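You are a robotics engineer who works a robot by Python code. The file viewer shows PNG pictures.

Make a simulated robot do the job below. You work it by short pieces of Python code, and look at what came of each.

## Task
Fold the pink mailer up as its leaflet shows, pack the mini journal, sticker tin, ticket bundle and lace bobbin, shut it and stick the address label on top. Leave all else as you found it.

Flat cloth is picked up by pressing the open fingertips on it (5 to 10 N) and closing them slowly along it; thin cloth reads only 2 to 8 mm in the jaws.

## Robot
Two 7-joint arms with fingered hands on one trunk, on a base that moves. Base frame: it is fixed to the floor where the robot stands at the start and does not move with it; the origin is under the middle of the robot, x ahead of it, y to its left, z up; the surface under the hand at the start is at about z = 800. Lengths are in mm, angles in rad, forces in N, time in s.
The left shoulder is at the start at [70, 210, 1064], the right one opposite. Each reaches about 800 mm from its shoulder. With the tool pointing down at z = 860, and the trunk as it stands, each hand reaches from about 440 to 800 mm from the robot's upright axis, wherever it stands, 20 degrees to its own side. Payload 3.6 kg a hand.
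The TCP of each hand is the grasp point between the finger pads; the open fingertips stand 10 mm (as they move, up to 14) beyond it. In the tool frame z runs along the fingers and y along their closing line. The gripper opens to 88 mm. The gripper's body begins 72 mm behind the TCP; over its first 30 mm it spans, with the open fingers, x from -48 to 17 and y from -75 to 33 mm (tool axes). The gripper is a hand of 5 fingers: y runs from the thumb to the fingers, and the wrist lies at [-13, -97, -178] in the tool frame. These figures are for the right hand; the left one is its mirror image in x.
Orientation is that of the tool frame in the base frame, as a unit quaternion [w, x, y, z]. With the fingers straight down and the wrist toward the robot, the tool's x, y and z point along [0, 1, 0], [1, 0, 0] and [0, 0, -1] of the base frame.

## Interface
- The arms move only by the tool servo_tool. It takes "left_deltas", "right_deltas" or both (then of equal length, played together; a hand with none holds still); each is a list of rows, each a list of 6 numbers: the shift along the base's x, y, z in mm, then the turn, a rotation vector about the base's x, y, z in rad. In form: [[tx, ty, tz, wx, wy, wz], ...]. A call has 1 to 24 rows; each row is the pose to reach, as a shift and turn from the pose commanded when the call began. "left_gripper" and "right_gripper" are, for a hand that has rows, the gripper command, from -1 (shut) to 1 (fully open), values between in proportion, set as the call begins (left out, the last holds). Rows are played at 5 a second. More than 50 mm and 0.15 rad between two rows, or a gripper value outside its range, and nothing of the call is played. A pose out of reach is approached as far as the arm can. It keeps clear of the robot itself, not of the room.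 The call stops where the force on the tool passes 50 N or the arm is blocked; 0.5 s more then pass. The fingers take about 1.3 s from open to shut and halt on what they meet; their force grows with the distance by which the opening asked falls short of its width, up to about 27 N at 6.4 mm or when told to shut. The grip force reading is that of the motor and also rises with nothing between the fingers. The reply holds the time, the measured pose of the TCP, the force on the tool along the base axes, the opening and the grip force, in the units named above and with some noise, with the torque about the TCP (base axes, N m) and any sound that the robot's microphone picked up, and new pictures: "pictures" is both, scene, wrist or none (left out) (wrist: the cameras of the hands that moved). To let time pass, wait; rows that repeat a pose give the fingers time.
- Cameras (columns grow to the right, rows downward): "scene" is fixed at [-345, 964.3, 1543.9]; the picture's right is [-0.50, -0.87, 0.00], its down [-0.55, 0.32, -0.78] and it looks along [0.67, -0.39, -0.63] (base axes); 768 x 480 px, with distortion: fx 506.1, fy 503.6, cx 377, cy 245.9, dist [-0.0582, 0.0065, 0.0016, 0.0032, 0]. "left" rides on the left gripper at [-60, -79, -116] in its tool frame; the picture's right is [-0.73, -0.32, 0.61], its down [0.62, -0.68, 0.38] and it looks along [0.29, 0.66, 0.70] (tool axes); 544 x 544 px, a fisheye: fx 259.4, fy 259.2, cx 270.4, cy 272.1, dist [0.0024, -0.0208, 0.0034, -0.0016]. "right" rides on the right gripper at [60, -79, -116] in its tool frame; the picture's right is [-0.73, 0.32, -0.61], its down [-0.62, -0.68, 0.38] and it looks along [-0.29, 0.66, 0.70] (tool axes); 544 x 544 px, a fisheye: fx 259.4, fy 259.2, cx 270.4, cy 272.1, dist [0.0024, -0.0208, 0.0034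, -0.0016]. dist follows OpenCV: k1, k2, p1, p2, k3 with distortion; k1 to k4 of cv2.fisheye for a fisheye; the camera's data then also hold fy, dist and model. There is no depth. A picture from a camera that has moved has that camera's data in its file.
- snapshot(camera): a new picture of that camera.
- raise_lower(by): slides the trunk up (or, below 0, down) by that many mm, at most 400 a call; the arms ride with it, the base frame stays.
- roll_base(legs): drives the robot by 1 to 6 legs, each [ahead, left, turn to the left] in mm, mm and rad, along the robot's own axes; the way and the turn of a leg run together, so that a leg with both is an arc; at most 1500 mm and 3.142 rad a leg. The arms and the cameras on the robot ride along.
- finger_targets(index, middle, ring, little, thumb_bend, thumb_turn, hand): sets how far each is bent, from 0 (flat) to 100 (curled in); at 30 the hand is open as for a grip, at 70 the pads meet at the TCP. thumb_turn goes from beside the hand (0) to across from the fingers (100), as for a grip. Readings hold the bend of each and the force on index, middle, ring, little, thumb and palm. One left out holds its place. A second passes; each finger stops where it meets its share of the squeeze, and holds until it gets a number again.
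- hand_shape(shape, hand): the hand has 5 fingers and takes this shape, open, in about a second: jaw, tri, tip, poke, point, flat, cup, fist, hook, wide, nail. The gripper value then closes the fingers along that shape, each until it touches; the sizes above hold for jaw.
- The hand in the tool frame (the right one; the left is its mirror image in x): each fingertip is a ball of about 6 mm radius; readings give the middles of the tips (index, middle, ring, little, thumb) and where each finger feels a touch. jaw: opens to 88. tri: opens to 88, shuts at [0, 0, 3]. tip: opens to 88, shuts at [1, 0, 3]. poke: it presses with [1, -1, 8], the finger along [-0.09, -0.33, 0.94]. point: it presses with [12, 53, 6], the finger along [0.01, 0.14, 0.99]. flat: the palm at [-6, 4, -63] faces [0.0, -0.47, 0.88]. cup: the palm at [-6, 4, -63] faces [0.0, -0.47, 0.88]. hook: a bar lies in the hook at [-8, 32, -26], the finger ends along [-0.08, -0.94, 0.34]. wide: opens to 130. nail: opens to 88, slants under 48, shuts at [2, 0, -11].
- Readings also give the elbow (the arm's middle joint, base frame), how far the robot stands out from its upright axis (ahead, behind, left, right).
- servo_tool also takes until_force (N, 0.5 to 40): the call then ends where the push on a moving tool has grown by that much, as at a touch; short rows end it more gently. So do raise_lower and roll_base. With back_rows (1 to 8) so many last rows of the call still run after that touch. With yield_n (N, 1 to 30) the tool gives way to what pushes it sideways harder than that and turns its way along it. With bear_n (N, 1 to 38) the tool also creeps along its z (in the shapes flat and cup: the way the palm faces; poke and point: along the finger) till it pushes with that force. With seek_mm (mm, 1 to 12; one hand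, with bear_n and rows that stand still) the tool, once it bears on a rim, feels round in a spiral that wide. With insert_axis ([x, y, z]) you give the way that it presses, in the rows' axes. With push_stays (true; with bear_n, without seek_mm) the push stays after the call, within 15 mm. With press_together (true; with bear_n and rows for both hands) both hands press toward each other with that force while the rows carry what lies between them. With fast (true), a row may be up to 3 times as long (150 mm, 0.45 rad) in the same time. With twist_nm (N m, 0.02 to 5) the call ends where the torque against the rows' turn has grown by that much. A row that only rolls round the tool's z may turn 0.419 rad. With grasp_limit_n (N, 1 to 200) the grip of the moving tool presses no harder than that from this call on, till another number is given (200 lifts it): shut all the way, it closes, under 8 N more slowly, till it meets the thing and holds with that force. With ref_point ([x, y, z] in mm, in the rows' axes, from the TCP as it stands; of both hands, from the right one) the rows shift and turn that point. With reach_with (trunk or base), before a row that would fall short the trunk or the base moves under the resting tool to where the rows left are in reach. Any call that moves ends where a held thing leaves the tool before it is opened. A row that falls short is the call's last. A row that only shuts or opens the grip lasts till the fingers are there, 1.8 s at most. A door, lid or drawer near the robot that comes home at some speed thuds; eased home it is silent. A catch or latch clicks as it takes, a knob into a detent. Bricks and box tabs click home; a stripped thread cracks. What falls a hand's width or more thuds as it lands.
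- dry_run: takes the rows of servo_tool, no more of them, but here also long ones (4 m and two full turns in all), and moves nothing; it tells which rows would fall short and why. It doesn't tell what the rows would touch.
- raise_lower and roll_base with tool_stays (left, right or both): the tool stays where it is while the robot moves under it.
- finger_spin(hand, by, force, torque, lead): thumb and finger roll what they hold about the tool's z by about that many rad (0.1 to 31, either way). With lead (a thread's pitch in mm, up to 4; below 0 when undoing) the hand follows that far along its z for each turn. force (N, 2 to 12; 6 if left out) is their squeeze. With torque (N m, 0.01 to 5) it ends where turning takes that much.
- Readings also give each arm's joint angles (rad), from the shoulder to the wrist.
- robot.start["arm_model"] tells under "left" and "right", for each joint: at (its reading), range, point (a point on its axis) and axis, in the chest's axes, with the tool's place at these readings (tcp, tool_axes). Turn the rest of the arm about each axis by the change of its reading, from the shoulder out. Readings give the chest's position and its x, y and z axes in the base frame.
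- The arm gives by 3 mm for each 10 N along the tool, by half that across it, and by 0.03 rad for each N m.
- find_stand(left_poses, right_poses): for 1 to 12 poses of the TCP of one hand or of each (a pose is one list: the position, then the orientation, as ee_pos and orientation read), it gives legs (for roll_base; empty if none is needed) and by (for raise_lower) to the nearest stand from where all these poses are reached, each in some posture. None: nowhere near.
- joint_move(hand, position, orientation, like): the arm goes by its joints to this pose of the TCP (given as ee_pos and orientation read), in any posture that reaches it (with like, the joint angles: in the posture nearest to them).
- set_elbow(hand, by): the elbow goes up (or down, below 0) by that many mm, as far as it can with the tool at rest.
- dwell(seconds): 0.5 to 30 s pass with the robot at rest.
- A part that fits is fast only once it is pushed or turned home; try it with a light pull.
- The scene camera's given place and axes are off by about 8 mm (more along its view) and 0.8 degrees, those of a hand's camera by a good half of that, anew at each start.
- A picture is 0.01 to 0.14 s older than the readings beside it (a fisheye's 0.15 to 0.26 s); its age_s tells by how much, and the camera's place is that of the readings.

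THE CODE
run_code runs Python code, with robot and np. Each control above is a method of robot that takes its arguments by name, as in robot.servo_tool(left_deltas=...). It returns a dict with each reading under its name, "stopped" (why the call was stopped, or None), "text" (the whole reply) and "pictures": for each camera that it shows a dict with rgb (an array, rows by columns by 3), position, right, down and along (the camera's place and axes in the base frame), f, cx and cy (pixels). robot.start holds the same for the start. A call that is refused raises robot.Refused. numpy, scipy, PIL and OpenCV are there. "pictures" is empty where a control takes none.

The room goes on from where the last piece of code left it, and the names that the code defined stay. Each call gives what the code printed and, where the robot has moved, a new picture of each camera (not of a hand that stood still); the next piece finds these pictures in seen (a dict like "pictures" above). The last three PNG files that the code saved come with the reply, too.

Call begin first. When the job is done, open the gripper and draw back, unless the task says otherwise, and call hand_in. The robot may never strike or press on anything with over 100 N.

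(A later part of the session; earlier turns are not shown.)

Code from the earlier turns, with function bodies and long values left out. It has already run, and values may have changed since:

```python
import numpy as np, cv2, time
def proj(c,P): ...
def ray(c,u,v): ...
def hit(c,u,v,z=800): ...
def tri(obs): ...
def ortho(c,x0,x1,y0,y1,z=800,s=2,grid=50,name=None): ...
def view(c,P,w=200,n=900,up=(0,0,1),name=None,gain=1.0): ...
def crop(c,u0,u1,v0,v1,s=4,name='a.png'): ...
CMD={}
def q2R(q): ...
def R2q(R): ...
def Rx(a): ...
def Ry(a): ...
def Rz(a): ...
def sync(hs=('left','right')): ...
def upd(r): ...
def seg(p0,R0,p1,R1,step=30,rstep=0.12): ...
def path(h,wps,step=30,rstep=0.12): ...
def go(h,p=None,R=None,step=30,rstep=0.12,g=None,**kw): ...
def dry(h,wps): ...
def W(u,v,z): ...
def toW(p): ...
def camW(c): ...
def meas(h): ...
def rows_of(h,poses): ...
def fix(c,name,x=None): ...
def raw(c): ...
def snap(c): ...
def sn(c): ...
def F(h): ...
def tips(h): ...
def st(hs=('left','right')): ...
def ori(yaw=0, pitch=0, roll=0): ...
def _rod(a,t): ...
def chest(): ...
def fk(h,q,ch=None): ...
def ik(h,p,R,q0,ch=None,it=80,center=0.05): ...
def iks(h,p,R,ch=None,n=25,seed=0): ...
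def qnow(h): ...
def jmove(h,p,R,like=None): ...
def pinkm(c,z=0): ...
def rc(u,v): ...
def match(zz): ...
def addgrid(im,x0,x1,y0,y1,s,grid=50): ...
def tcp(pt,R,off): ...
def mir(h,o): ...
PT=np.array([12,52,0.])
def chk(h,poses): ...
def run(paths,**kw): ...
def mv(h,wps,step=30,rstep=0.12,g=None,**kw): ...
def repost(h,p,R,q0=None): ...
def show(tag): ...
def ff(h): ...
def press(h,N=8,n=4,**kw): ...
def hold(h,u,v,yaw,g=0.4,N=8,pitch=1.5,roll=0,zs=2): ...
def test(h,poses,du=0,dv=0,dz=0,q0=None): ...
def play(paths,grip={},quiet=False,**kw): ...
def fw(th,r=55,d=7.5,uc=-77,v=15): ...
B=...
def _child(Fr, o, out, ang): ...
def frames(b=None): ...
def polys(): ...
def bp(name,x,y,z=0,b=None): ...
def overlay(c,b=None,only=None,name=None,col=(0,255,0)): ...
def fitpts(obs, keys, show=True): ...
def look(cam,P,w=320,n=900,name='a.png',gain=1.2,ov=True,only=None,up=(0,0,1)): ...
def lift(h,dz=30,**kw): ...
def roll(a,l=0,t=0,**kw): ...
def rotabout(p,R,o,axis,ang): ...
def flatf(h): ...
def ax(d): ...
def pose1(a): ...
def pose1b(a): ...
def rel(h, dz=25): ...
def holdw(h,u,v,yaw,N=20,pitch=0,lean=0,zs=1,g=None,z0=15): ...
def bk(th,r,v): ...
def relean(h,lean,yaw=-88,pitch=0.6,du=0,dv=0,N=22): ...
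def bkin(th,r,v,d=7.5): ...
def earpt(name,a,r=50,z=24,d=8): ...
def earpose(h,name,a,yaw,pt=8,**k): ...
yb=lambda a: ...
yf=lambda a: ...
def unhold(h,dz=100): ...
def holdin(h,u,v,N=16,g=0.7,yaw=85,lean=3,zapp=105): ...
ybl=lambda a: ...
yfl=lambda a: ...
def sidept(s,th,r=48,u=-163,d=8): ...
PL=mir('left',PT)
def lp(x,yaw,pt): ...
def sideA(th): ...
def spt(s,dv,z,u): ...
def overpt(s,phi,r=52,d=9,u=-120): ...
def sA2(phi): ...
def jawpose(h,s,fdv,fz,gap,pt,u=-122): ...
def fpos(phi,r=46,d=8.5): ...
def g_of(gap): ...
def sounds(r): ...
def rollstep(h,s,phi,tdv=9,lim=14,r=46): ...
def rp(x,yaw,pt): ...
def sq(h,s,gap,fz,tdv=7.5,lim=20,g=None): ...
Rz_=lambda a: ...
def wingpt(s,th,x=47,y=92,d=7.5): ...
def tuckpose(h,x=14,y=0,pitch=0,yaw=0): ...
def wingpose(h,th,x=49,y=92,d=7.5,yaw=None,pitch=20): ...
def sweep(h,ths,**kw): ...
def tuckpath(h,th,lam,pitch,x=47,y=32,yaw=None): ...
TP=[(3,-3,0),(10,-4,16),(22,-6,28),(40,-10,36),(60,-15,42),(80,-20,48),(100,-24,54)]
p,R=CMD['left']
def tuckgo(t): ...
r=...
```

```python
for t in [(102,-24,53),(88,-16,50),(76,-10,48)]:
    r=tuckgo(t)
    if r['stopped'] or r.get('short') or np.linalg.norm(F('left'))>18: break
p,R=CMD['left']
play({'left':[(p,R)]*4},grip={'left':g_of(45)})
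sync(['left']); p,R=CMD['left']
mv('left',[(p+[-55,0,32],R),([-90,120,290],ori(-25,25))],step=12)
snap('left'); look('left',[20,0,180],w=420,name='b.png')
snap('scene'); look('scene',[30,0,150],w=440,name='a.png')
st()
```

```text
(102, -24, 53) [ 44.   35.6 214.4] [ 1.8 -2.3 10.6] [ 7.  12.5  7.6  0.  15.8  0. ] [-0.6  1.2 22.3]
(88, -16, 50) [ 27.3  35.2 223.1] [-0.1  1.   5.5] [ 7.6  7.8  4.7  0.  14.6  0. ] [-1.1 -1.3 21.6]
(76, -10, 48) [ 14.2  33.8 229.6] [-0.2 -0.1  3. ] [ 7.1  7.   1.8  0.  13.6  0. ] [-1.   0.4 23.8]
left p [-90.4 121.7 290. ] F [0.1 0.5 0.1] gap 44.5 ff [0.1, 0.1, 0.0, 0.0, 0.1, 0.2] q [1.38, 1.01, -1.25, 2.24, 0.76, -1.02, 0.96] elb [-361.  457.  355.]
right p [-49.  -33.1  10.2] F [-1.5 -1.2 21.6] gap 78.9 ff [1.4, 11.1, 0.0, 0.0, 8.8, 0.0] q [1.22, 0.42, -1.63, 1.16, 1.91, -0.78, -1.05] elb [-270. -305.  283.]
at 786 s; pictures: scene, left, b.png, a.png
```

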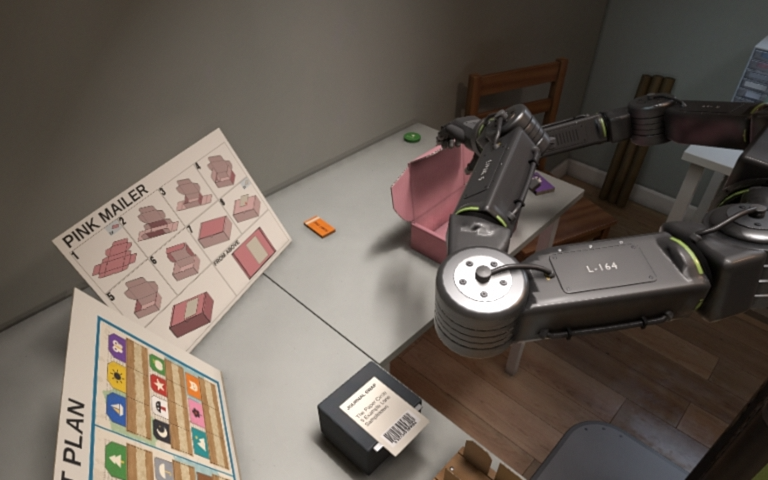

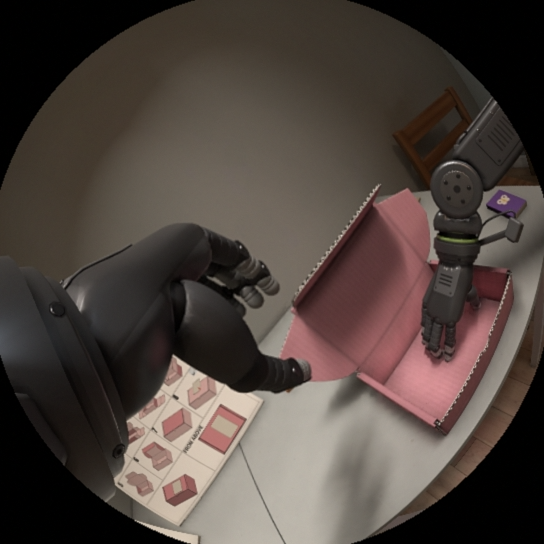

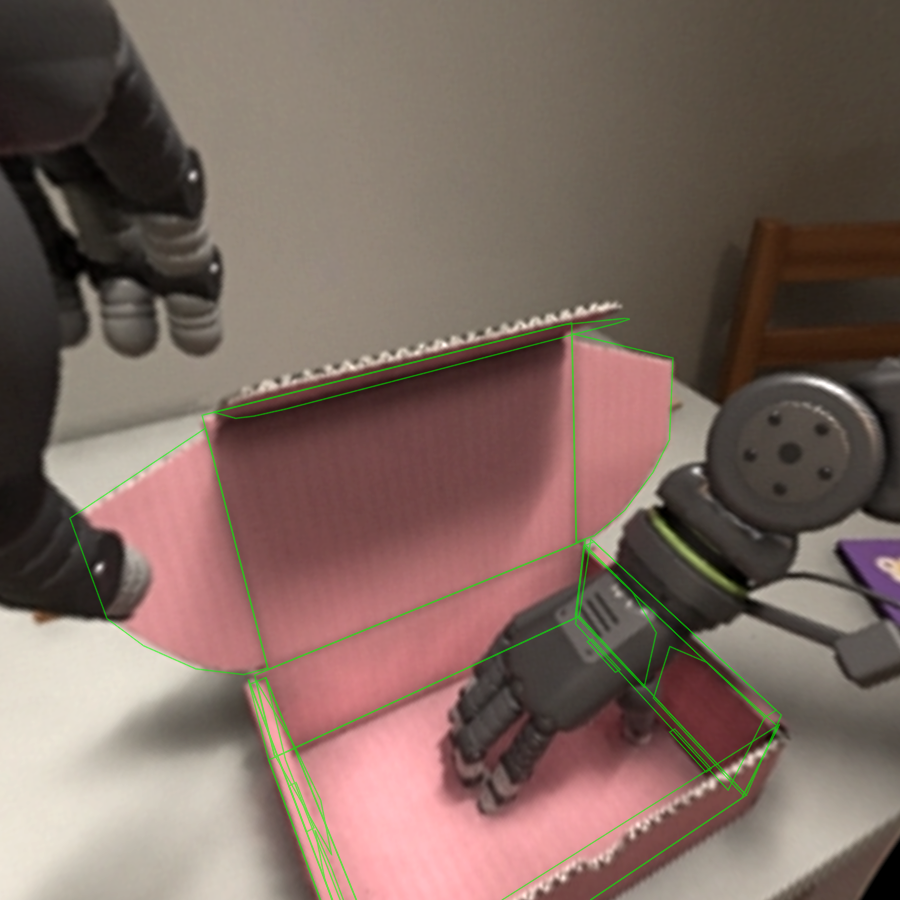

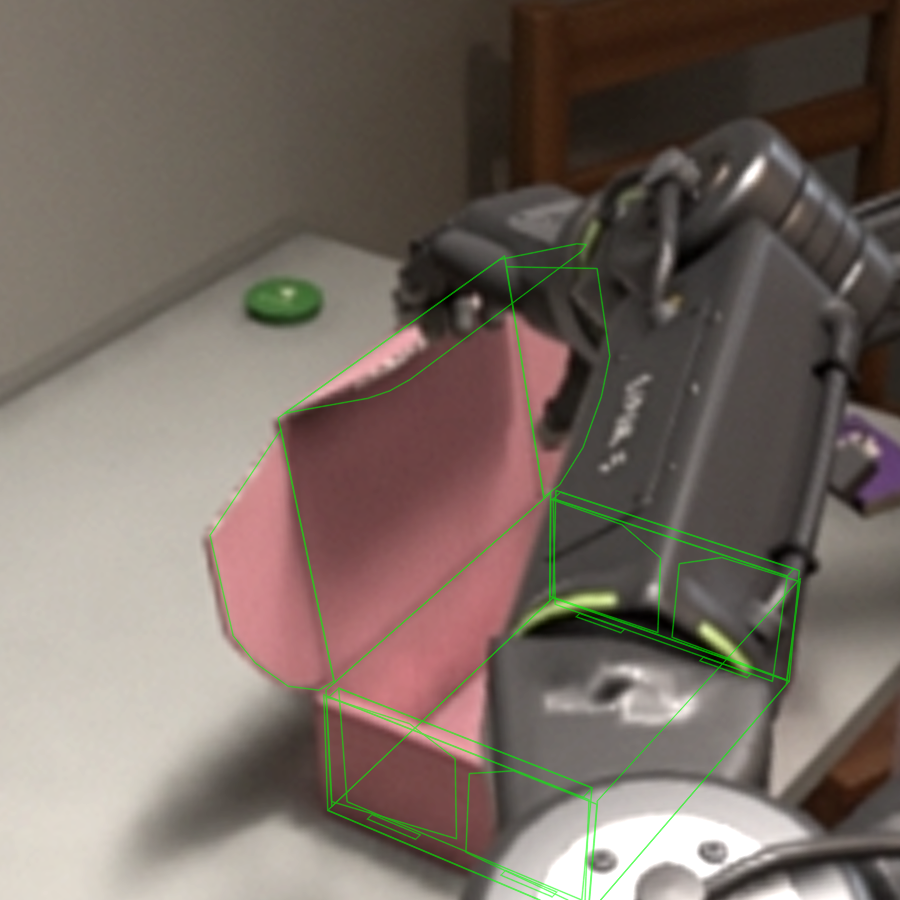

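```python
B['tuck']=68
mv('left',[([-70,250,220],ori(-60,15))],step=25)
press('right',6,n=4,insert_axis=[0,0,-1])
roll(75,0,0,tool_stays='both')
press('right',22,n=5,insert_axis=[0,0,-1])
for i in range(2): upd(robot.hand_shape(shape='point',hand='left'))
sync(['left'])
def wingpose2(h,th,lam,x=50,y=86,d=7.0,yaw=None,pitch=None):
    s=h[0]; sg=1 if s=='r' else -1
    b=dict(B); b['w'+s]=th; b['lid']=lam
    O,Rw=frames(b)['w'+s]; P=O+Rw@np.array([x,y if s=='r' else -y,-d])
    if yaw is None: yaw=np.interp(th,[0,40,90,130],[78,78,64,52])
    if pitch is None: pitch=np.interp(th,[0,60,110],[20,22,36])
    R=ori(B['yaw']+sg*yaw,pitch)
    return (tcp(P,R,PT if s=='r' else PL),R)
p0=wingpose2('left',-10,-10,x=95)
mv('left',[(p0[0]+[0,15,30],p0[1]),p0],step=20)
snap('left'); look('left',[20,90,130],w=300,name='b.png')
snap('scene'); look('scene',[30,60,130],w=400,name='a.png')
snap('right'); look('right',[30,110,120],w=300,name='c.png')
st()
```

```text
base [-541.5    6.5] -0.2 None
left p [ 60.5 244.  133.5] F [ 0.2  0.1 -0.2] gap 0.0 ff [0.0, 0.0, 0.0, 0.1, 0.0, 0.1] q [1.15, 0.83, -1.19, 1.07, 2.27, -1.15, -1.38] elb [-257.  420.  296.]
right p [-45.9 -33.5  11. ] F [ 0.9 -0.1 21.7] gap 79.9 ff [1.9, 9.6, 0.0, 0.0, 10.2, 0.0] q [1.27, 0.59, -1.76, 1.57, 1.7, -0.62, -0.72] elb [-213. -356.  293.]
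at 798 s; pictures: scene, left, b.png, a.png, c.png
```

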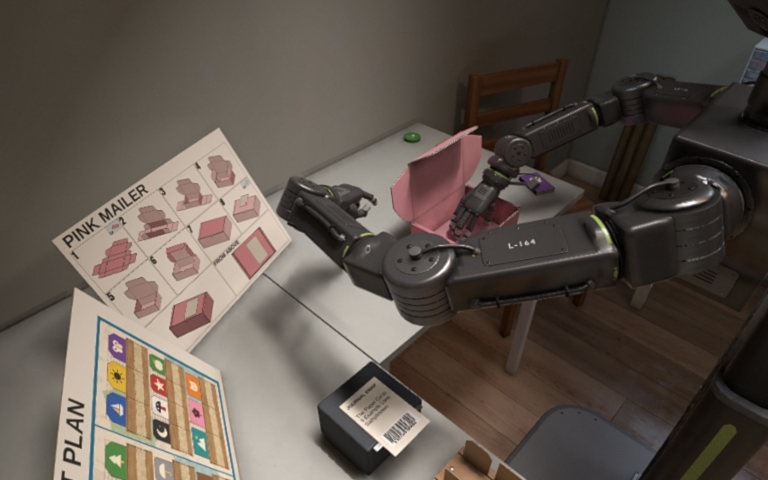

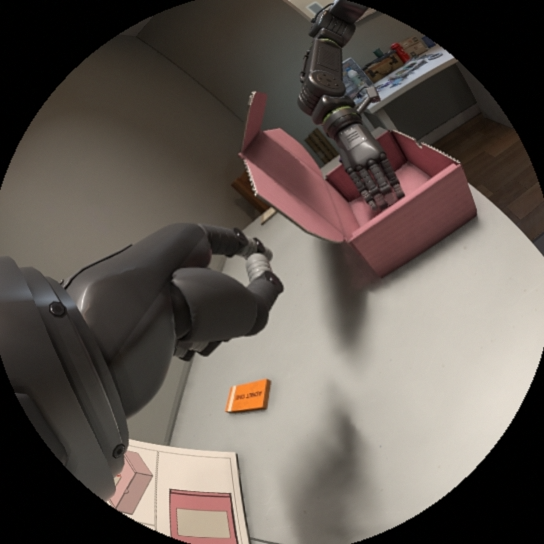

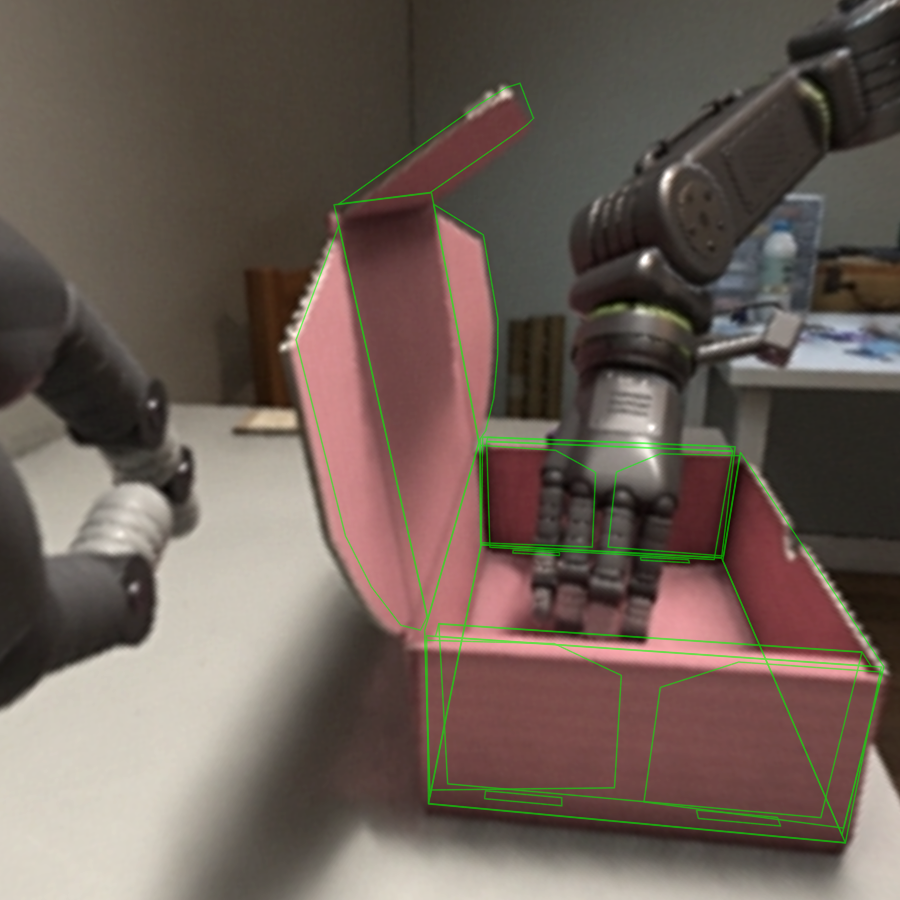

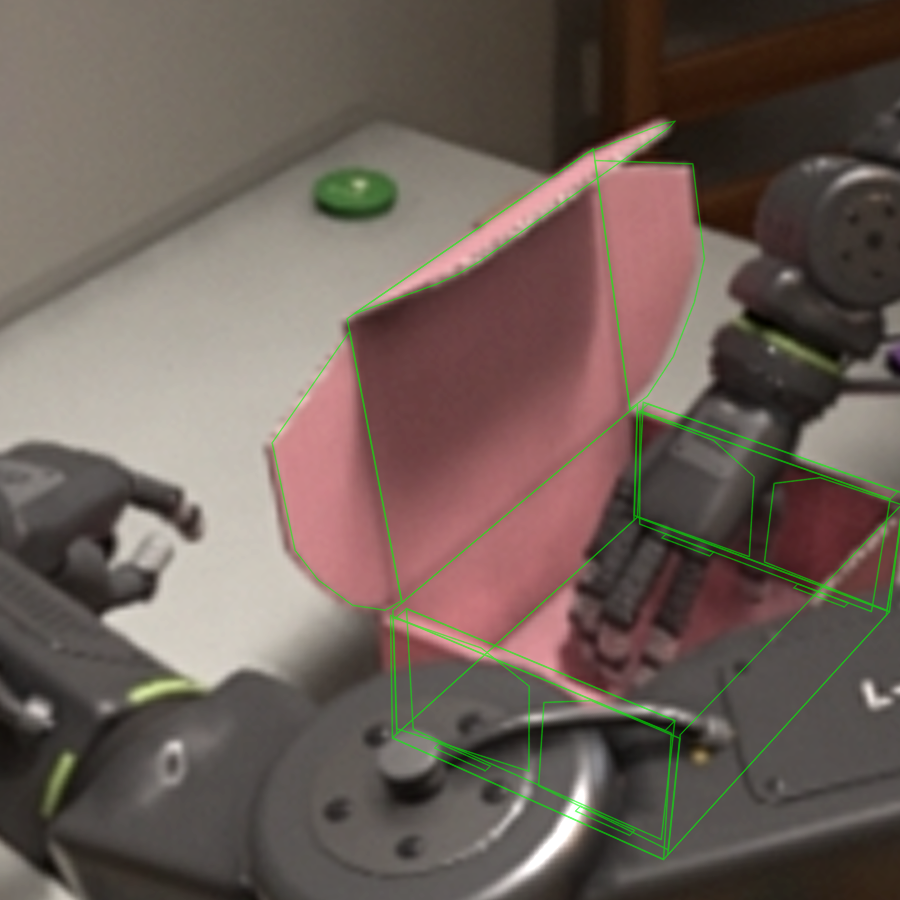

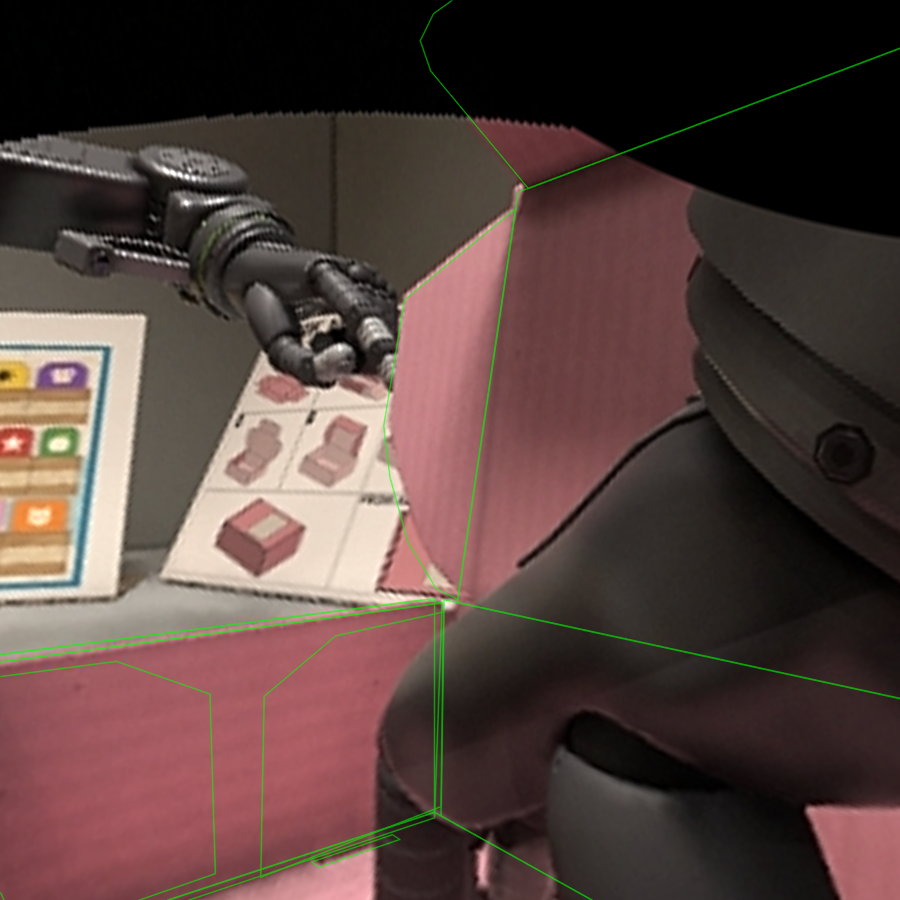

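```python
B['u']=-40; B['v']=0
r=mv('left',[wingpose2('left',-10,-10,x=52)],step=8,until_force=2)
def sweep2(h,steps):
    o='left' if h=='right' else 'right'
    for th,lam,x in steps:
        r=mv(h,[wingpose2(h,th,lam,x=x)],step=5,rstep=0.05)
        print(th,lam,tips(h)[0],F(h),ff(h),F(o))
        if r['stopped'] or r.get('short') or np.linalg.norm(F(h))>9: print('break'); break
        B['w'+h[0]]=th; B['lid']=lam
sweep2('left',[(5,-5,52),(15,3,52),(25,9,51),(36,12,50),(48,11,49)])
snap('left'); look('left',[0,90,130],w=300,name='b.png')
snap('scene'); look('scene',[10,60,130],w=400,name='a.png')
snap('right'); look('right',[10,110,120],w=300,name='c.png')
st()
```

```text
5 -5 [ 38.6 153.4 156.5] [0.5 1.1 0. ] [0.8 0.  0.  0.  0.  0. ] [ 0.6 -0.4 22.5]
15 3 [ 18.  152.  155.8] [ 1.2  0.8 -0.2] [1.3 0.  0.  0.  0.1 0. ] [ 0.8 -0.4 21.5]
25 9 [  0.9 151.8 153.4] [2.  1.7 1. ] [1.9 0.  0.  0.  0.  0. ] [-0.1 -0.6 21.9]
36 12 [-13.  142.8 149.7] [ 2.5  2.6 -0.2] [2.7 0.  0.  0.1 0.  0. ] [-0.4 -1.  22.4]
48 11 [-18.2 137.4 150.1] [2.1 3.4 0. ] [3.4 0.  0.  0.  0.  0. ] [-0.2  0.1 22.3]
left p [-21.3 187.7 130.5] F [2.1 3.4 0. ] gap 0.0 ff [3.4, 0.0, 0.0, 0.0, 0.0, 0.0] q [1.03, 1.07, -1.22, 1.66, 2.2, -0.8, -1.14] elb [-318.  471.  299.]
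right p [-45.9 -33.4  10.9] F [-0.2  0.1 22.3] gap 79.9 ff [2.0, 10.6, 0.0, 0.1, 9.4, 0.0] q [1.27, 0.59, -1.76, 1.57, 1.7, -0.62, -0.72] elb [-213. -357.  295.]
at 808 s; pictures: scene, left, b.png, a.png, c.png
```

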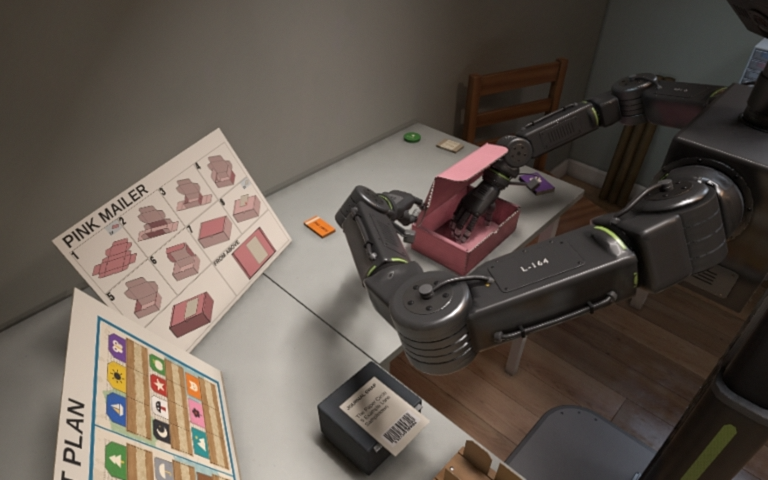

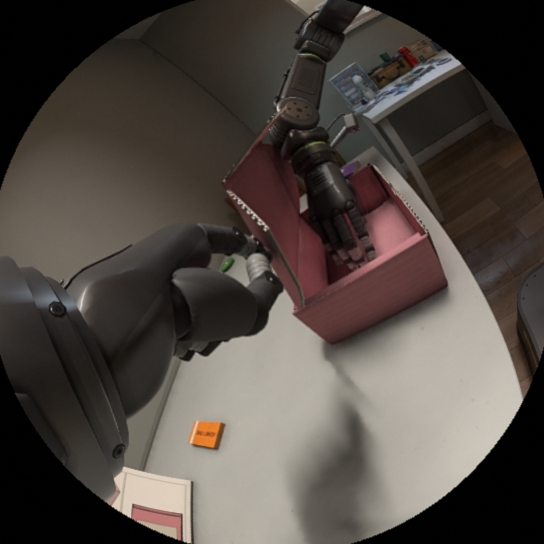

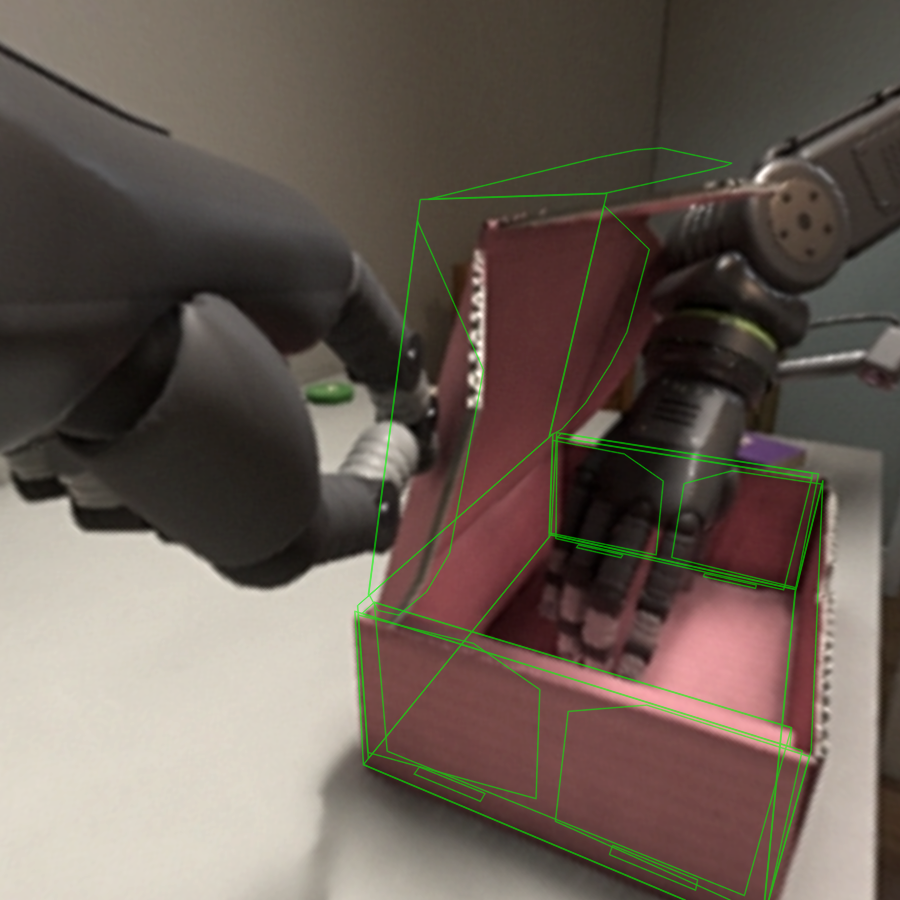

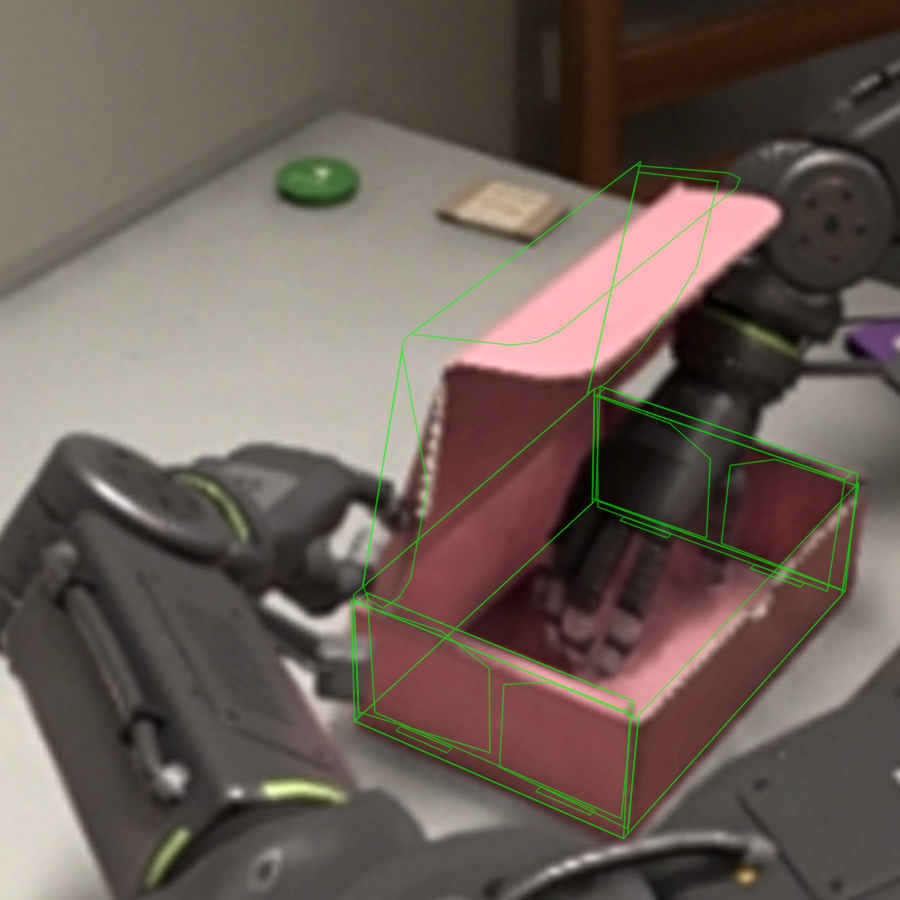

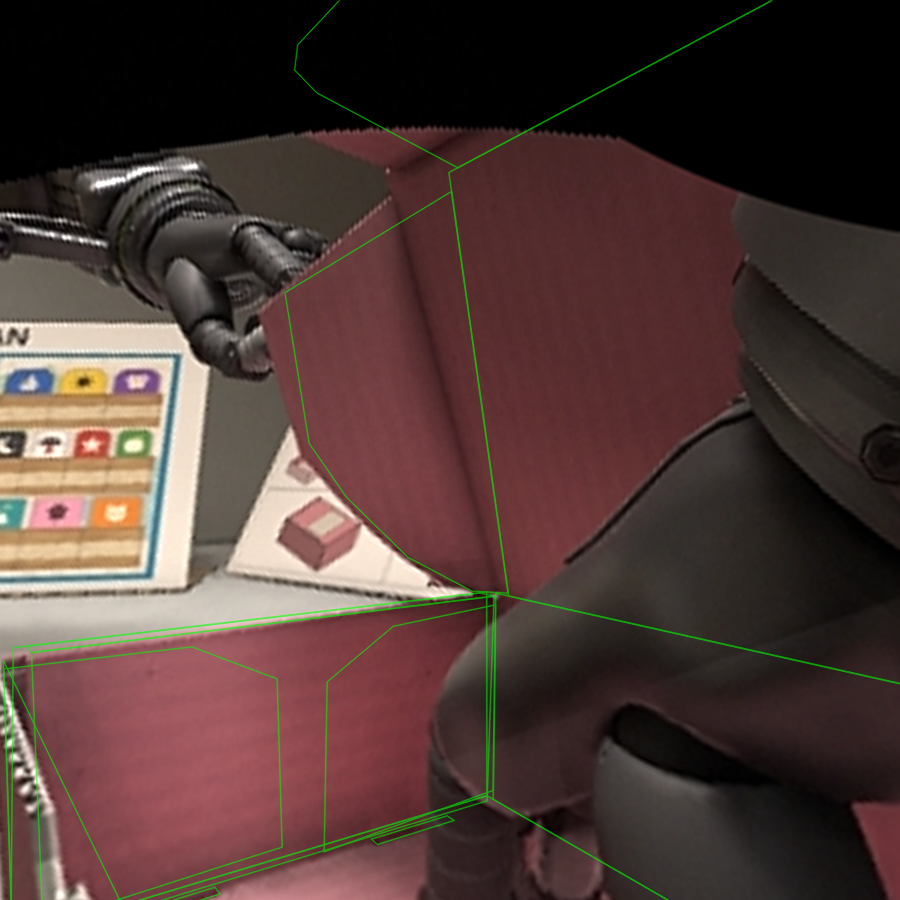

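```python
sweep2('left',[(42,19,48),(55,18,47),(68,13,46)])
snap('left'); look('left',[0,90,130],w=300,name='b.png')
snap('scene'); look('scene',[10,60,130],w=400,name='a.png')
snap('right'); look('right',[10,110,120],w=300,name='c.png')
st()
```

```text
42 19 [-24.2 137.8 146.7] [3.8 0.8 0.3] [3.4 0.1 0.  0.  0.  0. ] [ 0.3  0.1 21.5]
55 18 [-29.  135.2 145.1] [4.1 5.  3.9] [6.5 0.  0.1 0.  0.1 0. ] [ 0.3 -0.7 21.6]
68 13 [-29.9 122.9 145.2] [2.  2.1 0.4] [2.8 0.  0.  0.1 0.  0. ] [-0.5 -1.2 21.2]
left p [-36.5 171.6 124.2] F [2.  2.1 0.4] gap 0.2 ff [2.8, 0.0, 0.0, 0.1, 0.0, 0.0] q [0.99, 1.12, -1.26, 1.8, 2.16, -0.59, -1.05] elb [-330.  478.  305.]
right p [-46.  -33.3  10.9] F [-0.5 -1.2 21.2] gap 79.9 ff [2.0, 9.9, 0.1, 0.1, 9.1, 0.0] q [1.26, 0.59, -1.76, 1.57, 1.7, -0.61, -0.73] elb [-217. -354.  295.]
at 811 s; pictures: scene, left, b.png, a.png, c.png
```

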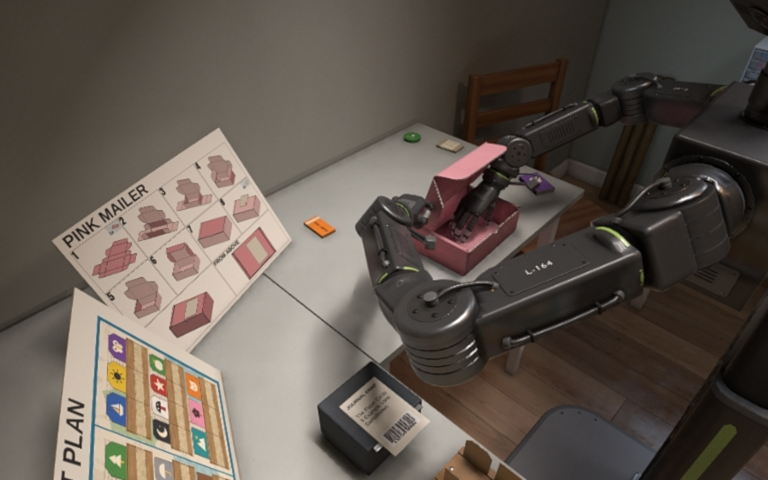

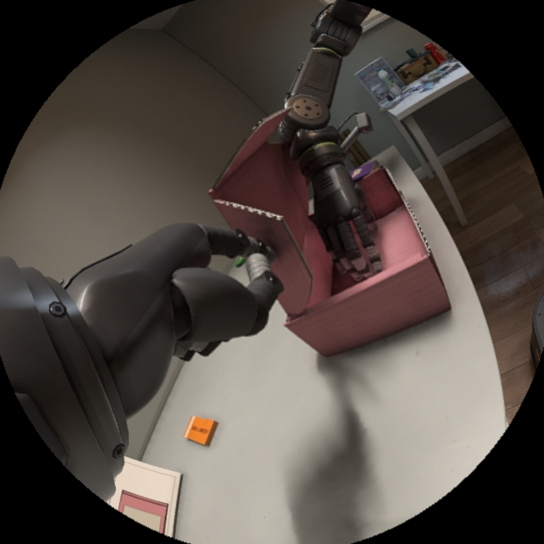

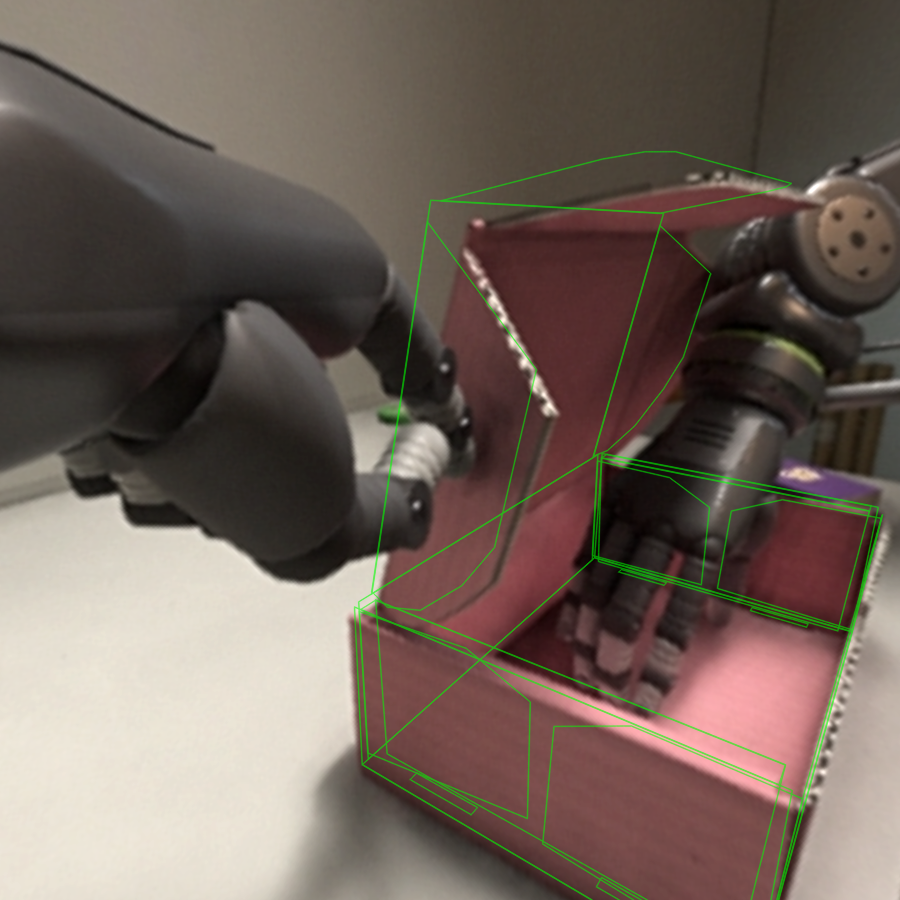

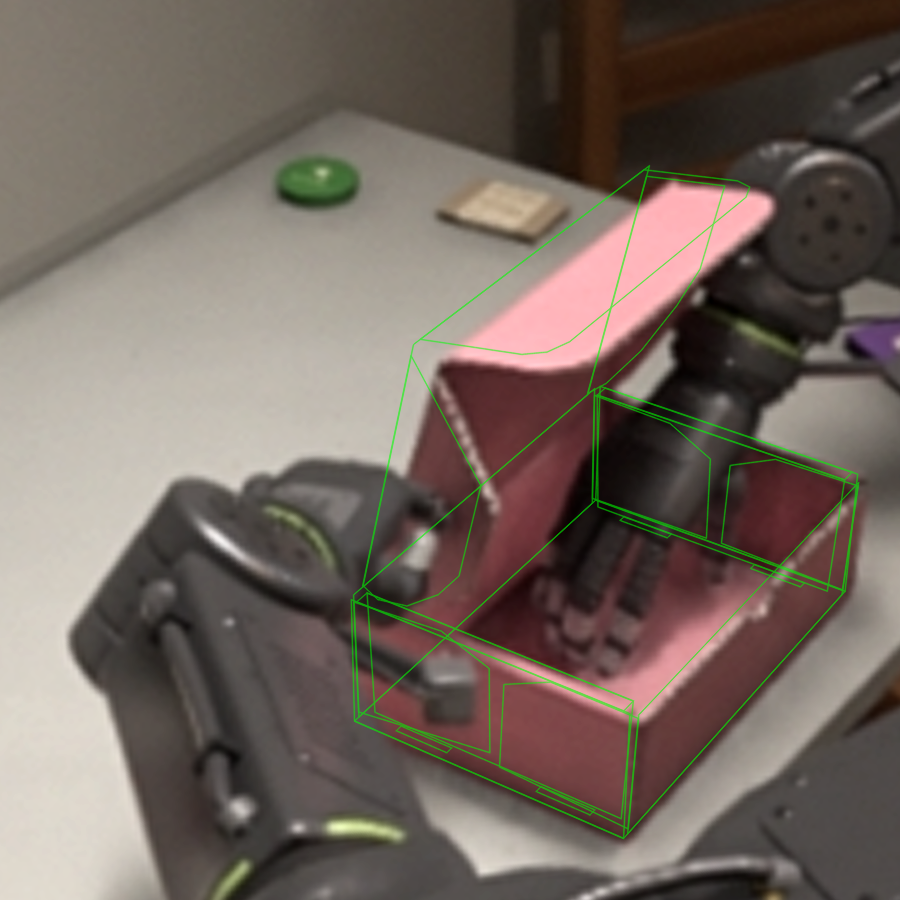

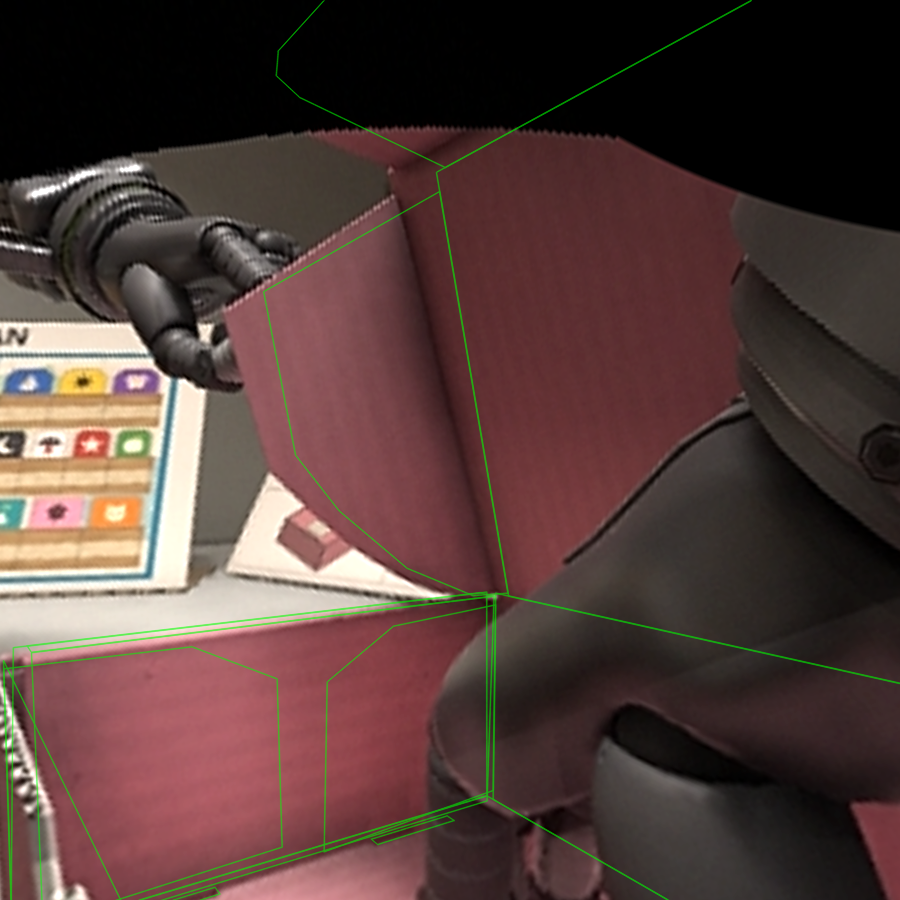

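```python
sweep2('left',[(78,11,41),(90,4,41),(100,-2,41),(110,-7,41)])
snap('left'); look('left',[0,70,130],w=300,name='b.png')
snap('scene'); look('scene',[10,60,130],w=400,name='a.png')
snap('right'); look('right',[10,90,120],w=300,name='c.png')
st()
```

```text
78 11 [-24.5 114.8 150.6] [0.3 1.8 0.5] [2.8 0.1 0.  0.  0.1 0. ] [ 0.7 -0.5 21. ]
90 4 [-18.3 106.4 153.2] [-2.   2.8 -0.7] [2.5 0.1 0.  0.  0.  0. ] [ 0.1 -0.5 20.9]
100 -2 [-10.1  99.9 158.9] [-1.6  1.5 -0.4] [2.2 0.1 0.1 0.  0.  0. ] [ 0.2  0.5 21. ]
110 -7 [ -0.2  92.9 161.3] [-1.7  1.7 -0.9] [2.6 0.  0.  0.  0.  0. ] [ 1.1  0.1 21.1]
left p [-14.4 134.2 130.9] F [-1.7  1.7 -0.9] gap 80.7 ff [2.6, 0.0, 0.0, 0.0, 0.0, 0.0] q [0.87, 1.07, -1.23, 1.87, 2.15, -0.22, -1.02] elb [-332.  469.  279.]
right p [-46.1 -33.4  10.9] F [ 1.1  0.1 21.1] gap 79.9 ff [2.1, 10.0, 0.1, 0.0, 8.8, 0.0] q [1.26, 0.59, -1.76, 1.57, 1.7, -0.61, -0.73] elb [-214. -354.  292.]
at 816 s; pictures: scene, left, b.png, a.png, c.png
```

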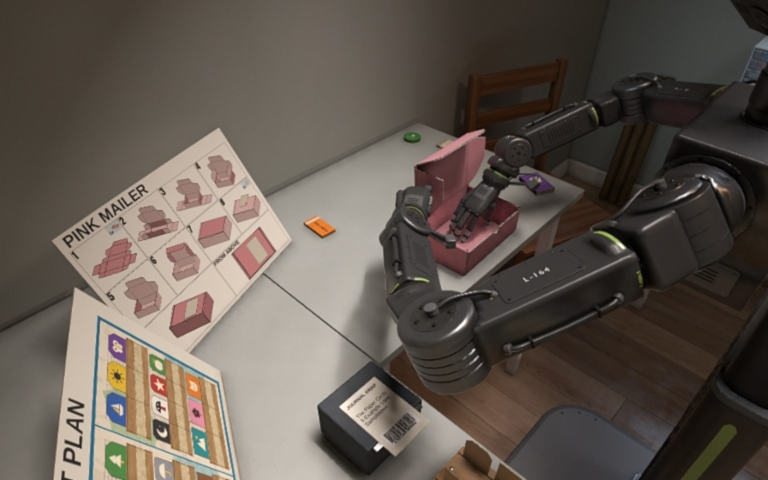

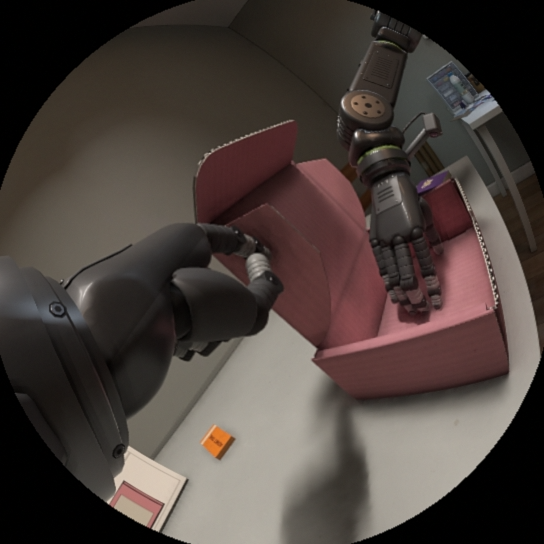

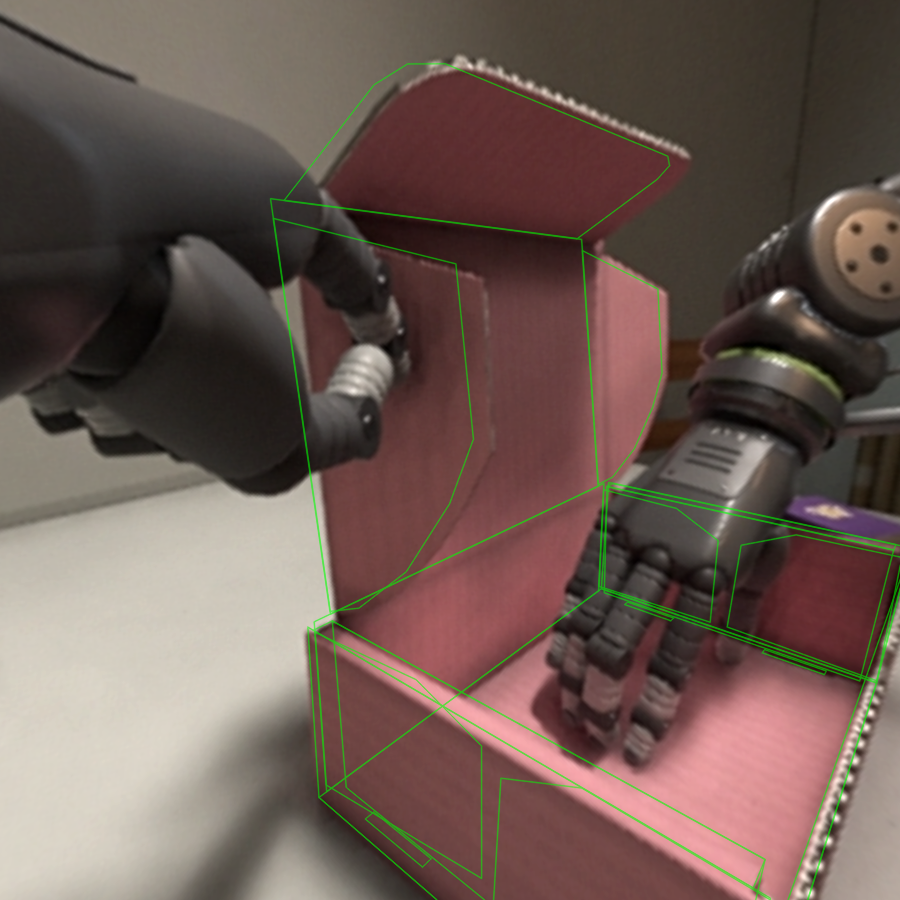

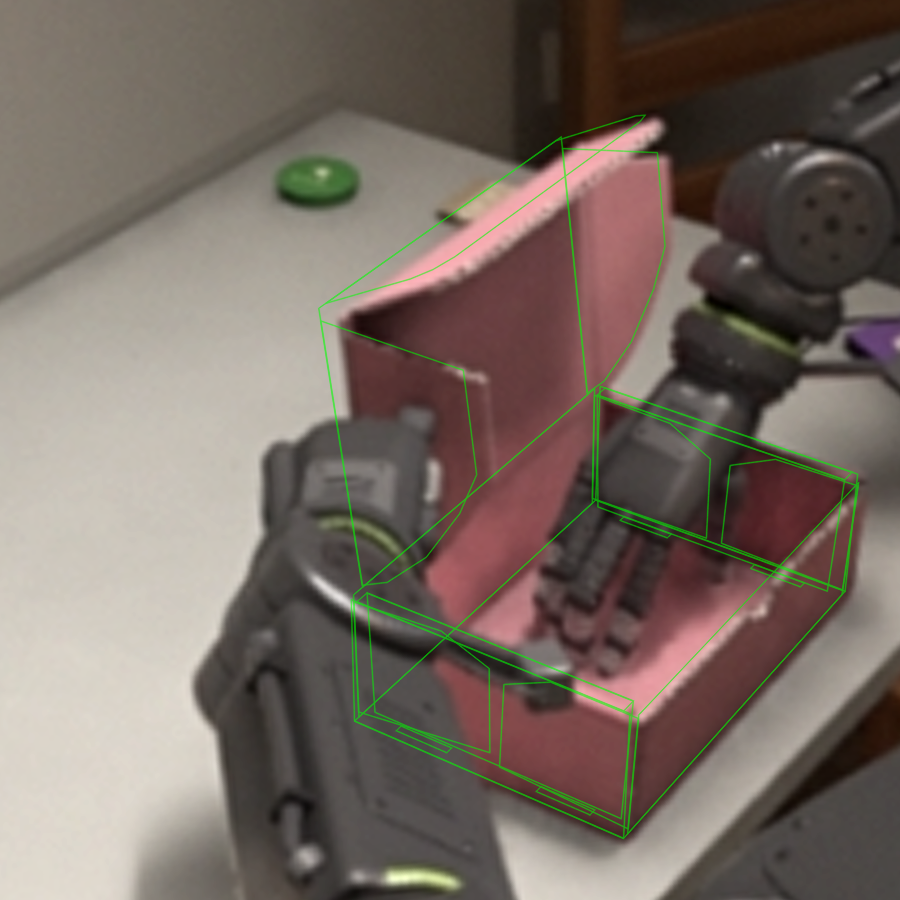

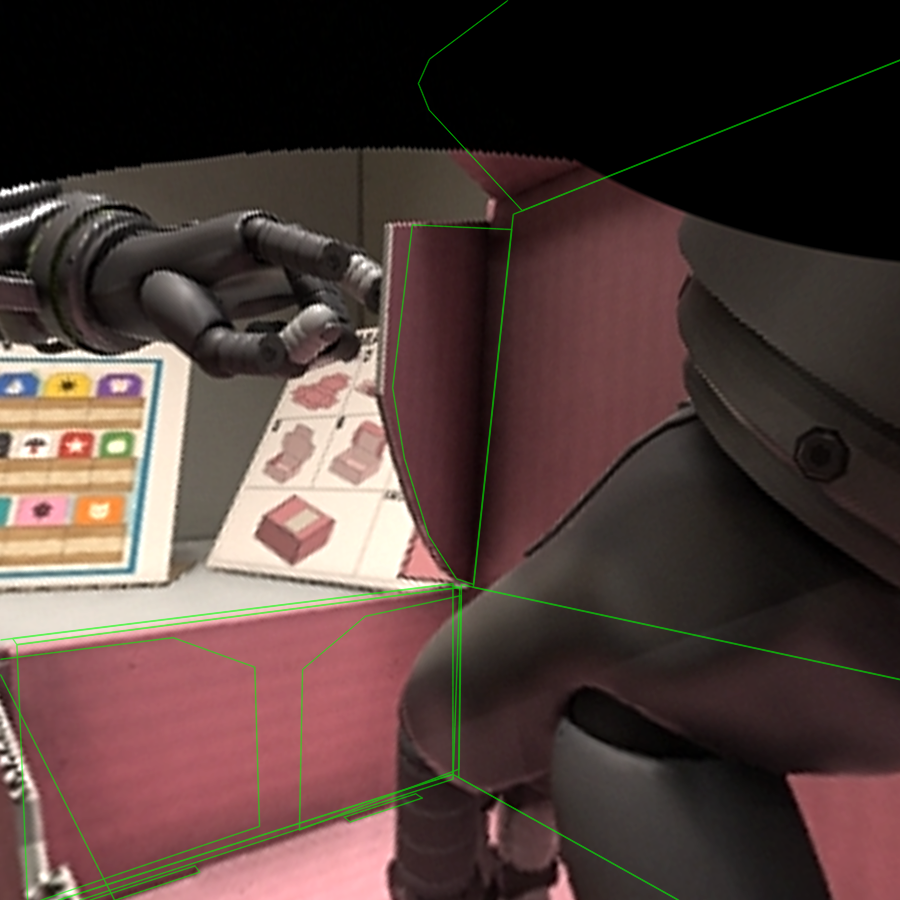

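```python
sweep2('left',[(116,-9,39),(122,-11,38)])
snap('right'); look('right',[10,90,120],w=300,name='c.png')
mv('left',[wingpose2('left',95,-8,x=38,yaw=54,pitch=36),wingpose2('left',90,-8,x=38,d=45,yaw=54,pitch=30)],step=6,rstep=0.05)
p,R=CMD['left']
mv('left',[([-40,170,250],ori(-30,10))],step=20)
B['wl']=90; B['lid']=-6
snap('left'); look('left',[0,70,130],w=300,name='b.png')
snap('scene'); look('scene',[10,60,130],w=400,name='a.png')
st()
```

```text
116 -9 [  5.6  90.6 160.7] [-2.1  3.3 -1.1] [2.9 0.  0.  0.1 0.  0. ] [-0.1 -1.  21.3]
122 -11 [ 10.4  87.1 164. ] [-1.7  3.5  0. ] [3.2 0.  0.1 0.1 0.1 0.1] [ 1.  -0.1 21. ]
left p [-39.4 169.2 250.7] F [-0.1  0.7 -0.2] gap 80.7 ff [0.0, 0.1, 0.0, 0.0, 0.1, 0.0] q [1.69, 1.14, -1.61, 2.18, 1.17, -0.91, 0.68] elb [-313.  477.  397.]
right p [-46.1 -33.5  10.9] F [ 0.1  0.1 20.7] gap 79.9 ff [1.9, 9.6, 0.1, 0.0, 9.5, 0.0] q [1.27, 0.59, -1.76, 1.57, 1.7, -0.62, -0.73] elb [-213. -353.  294.]
at 822 s; pictures: scene, left, c.png, b.png, a.png
```

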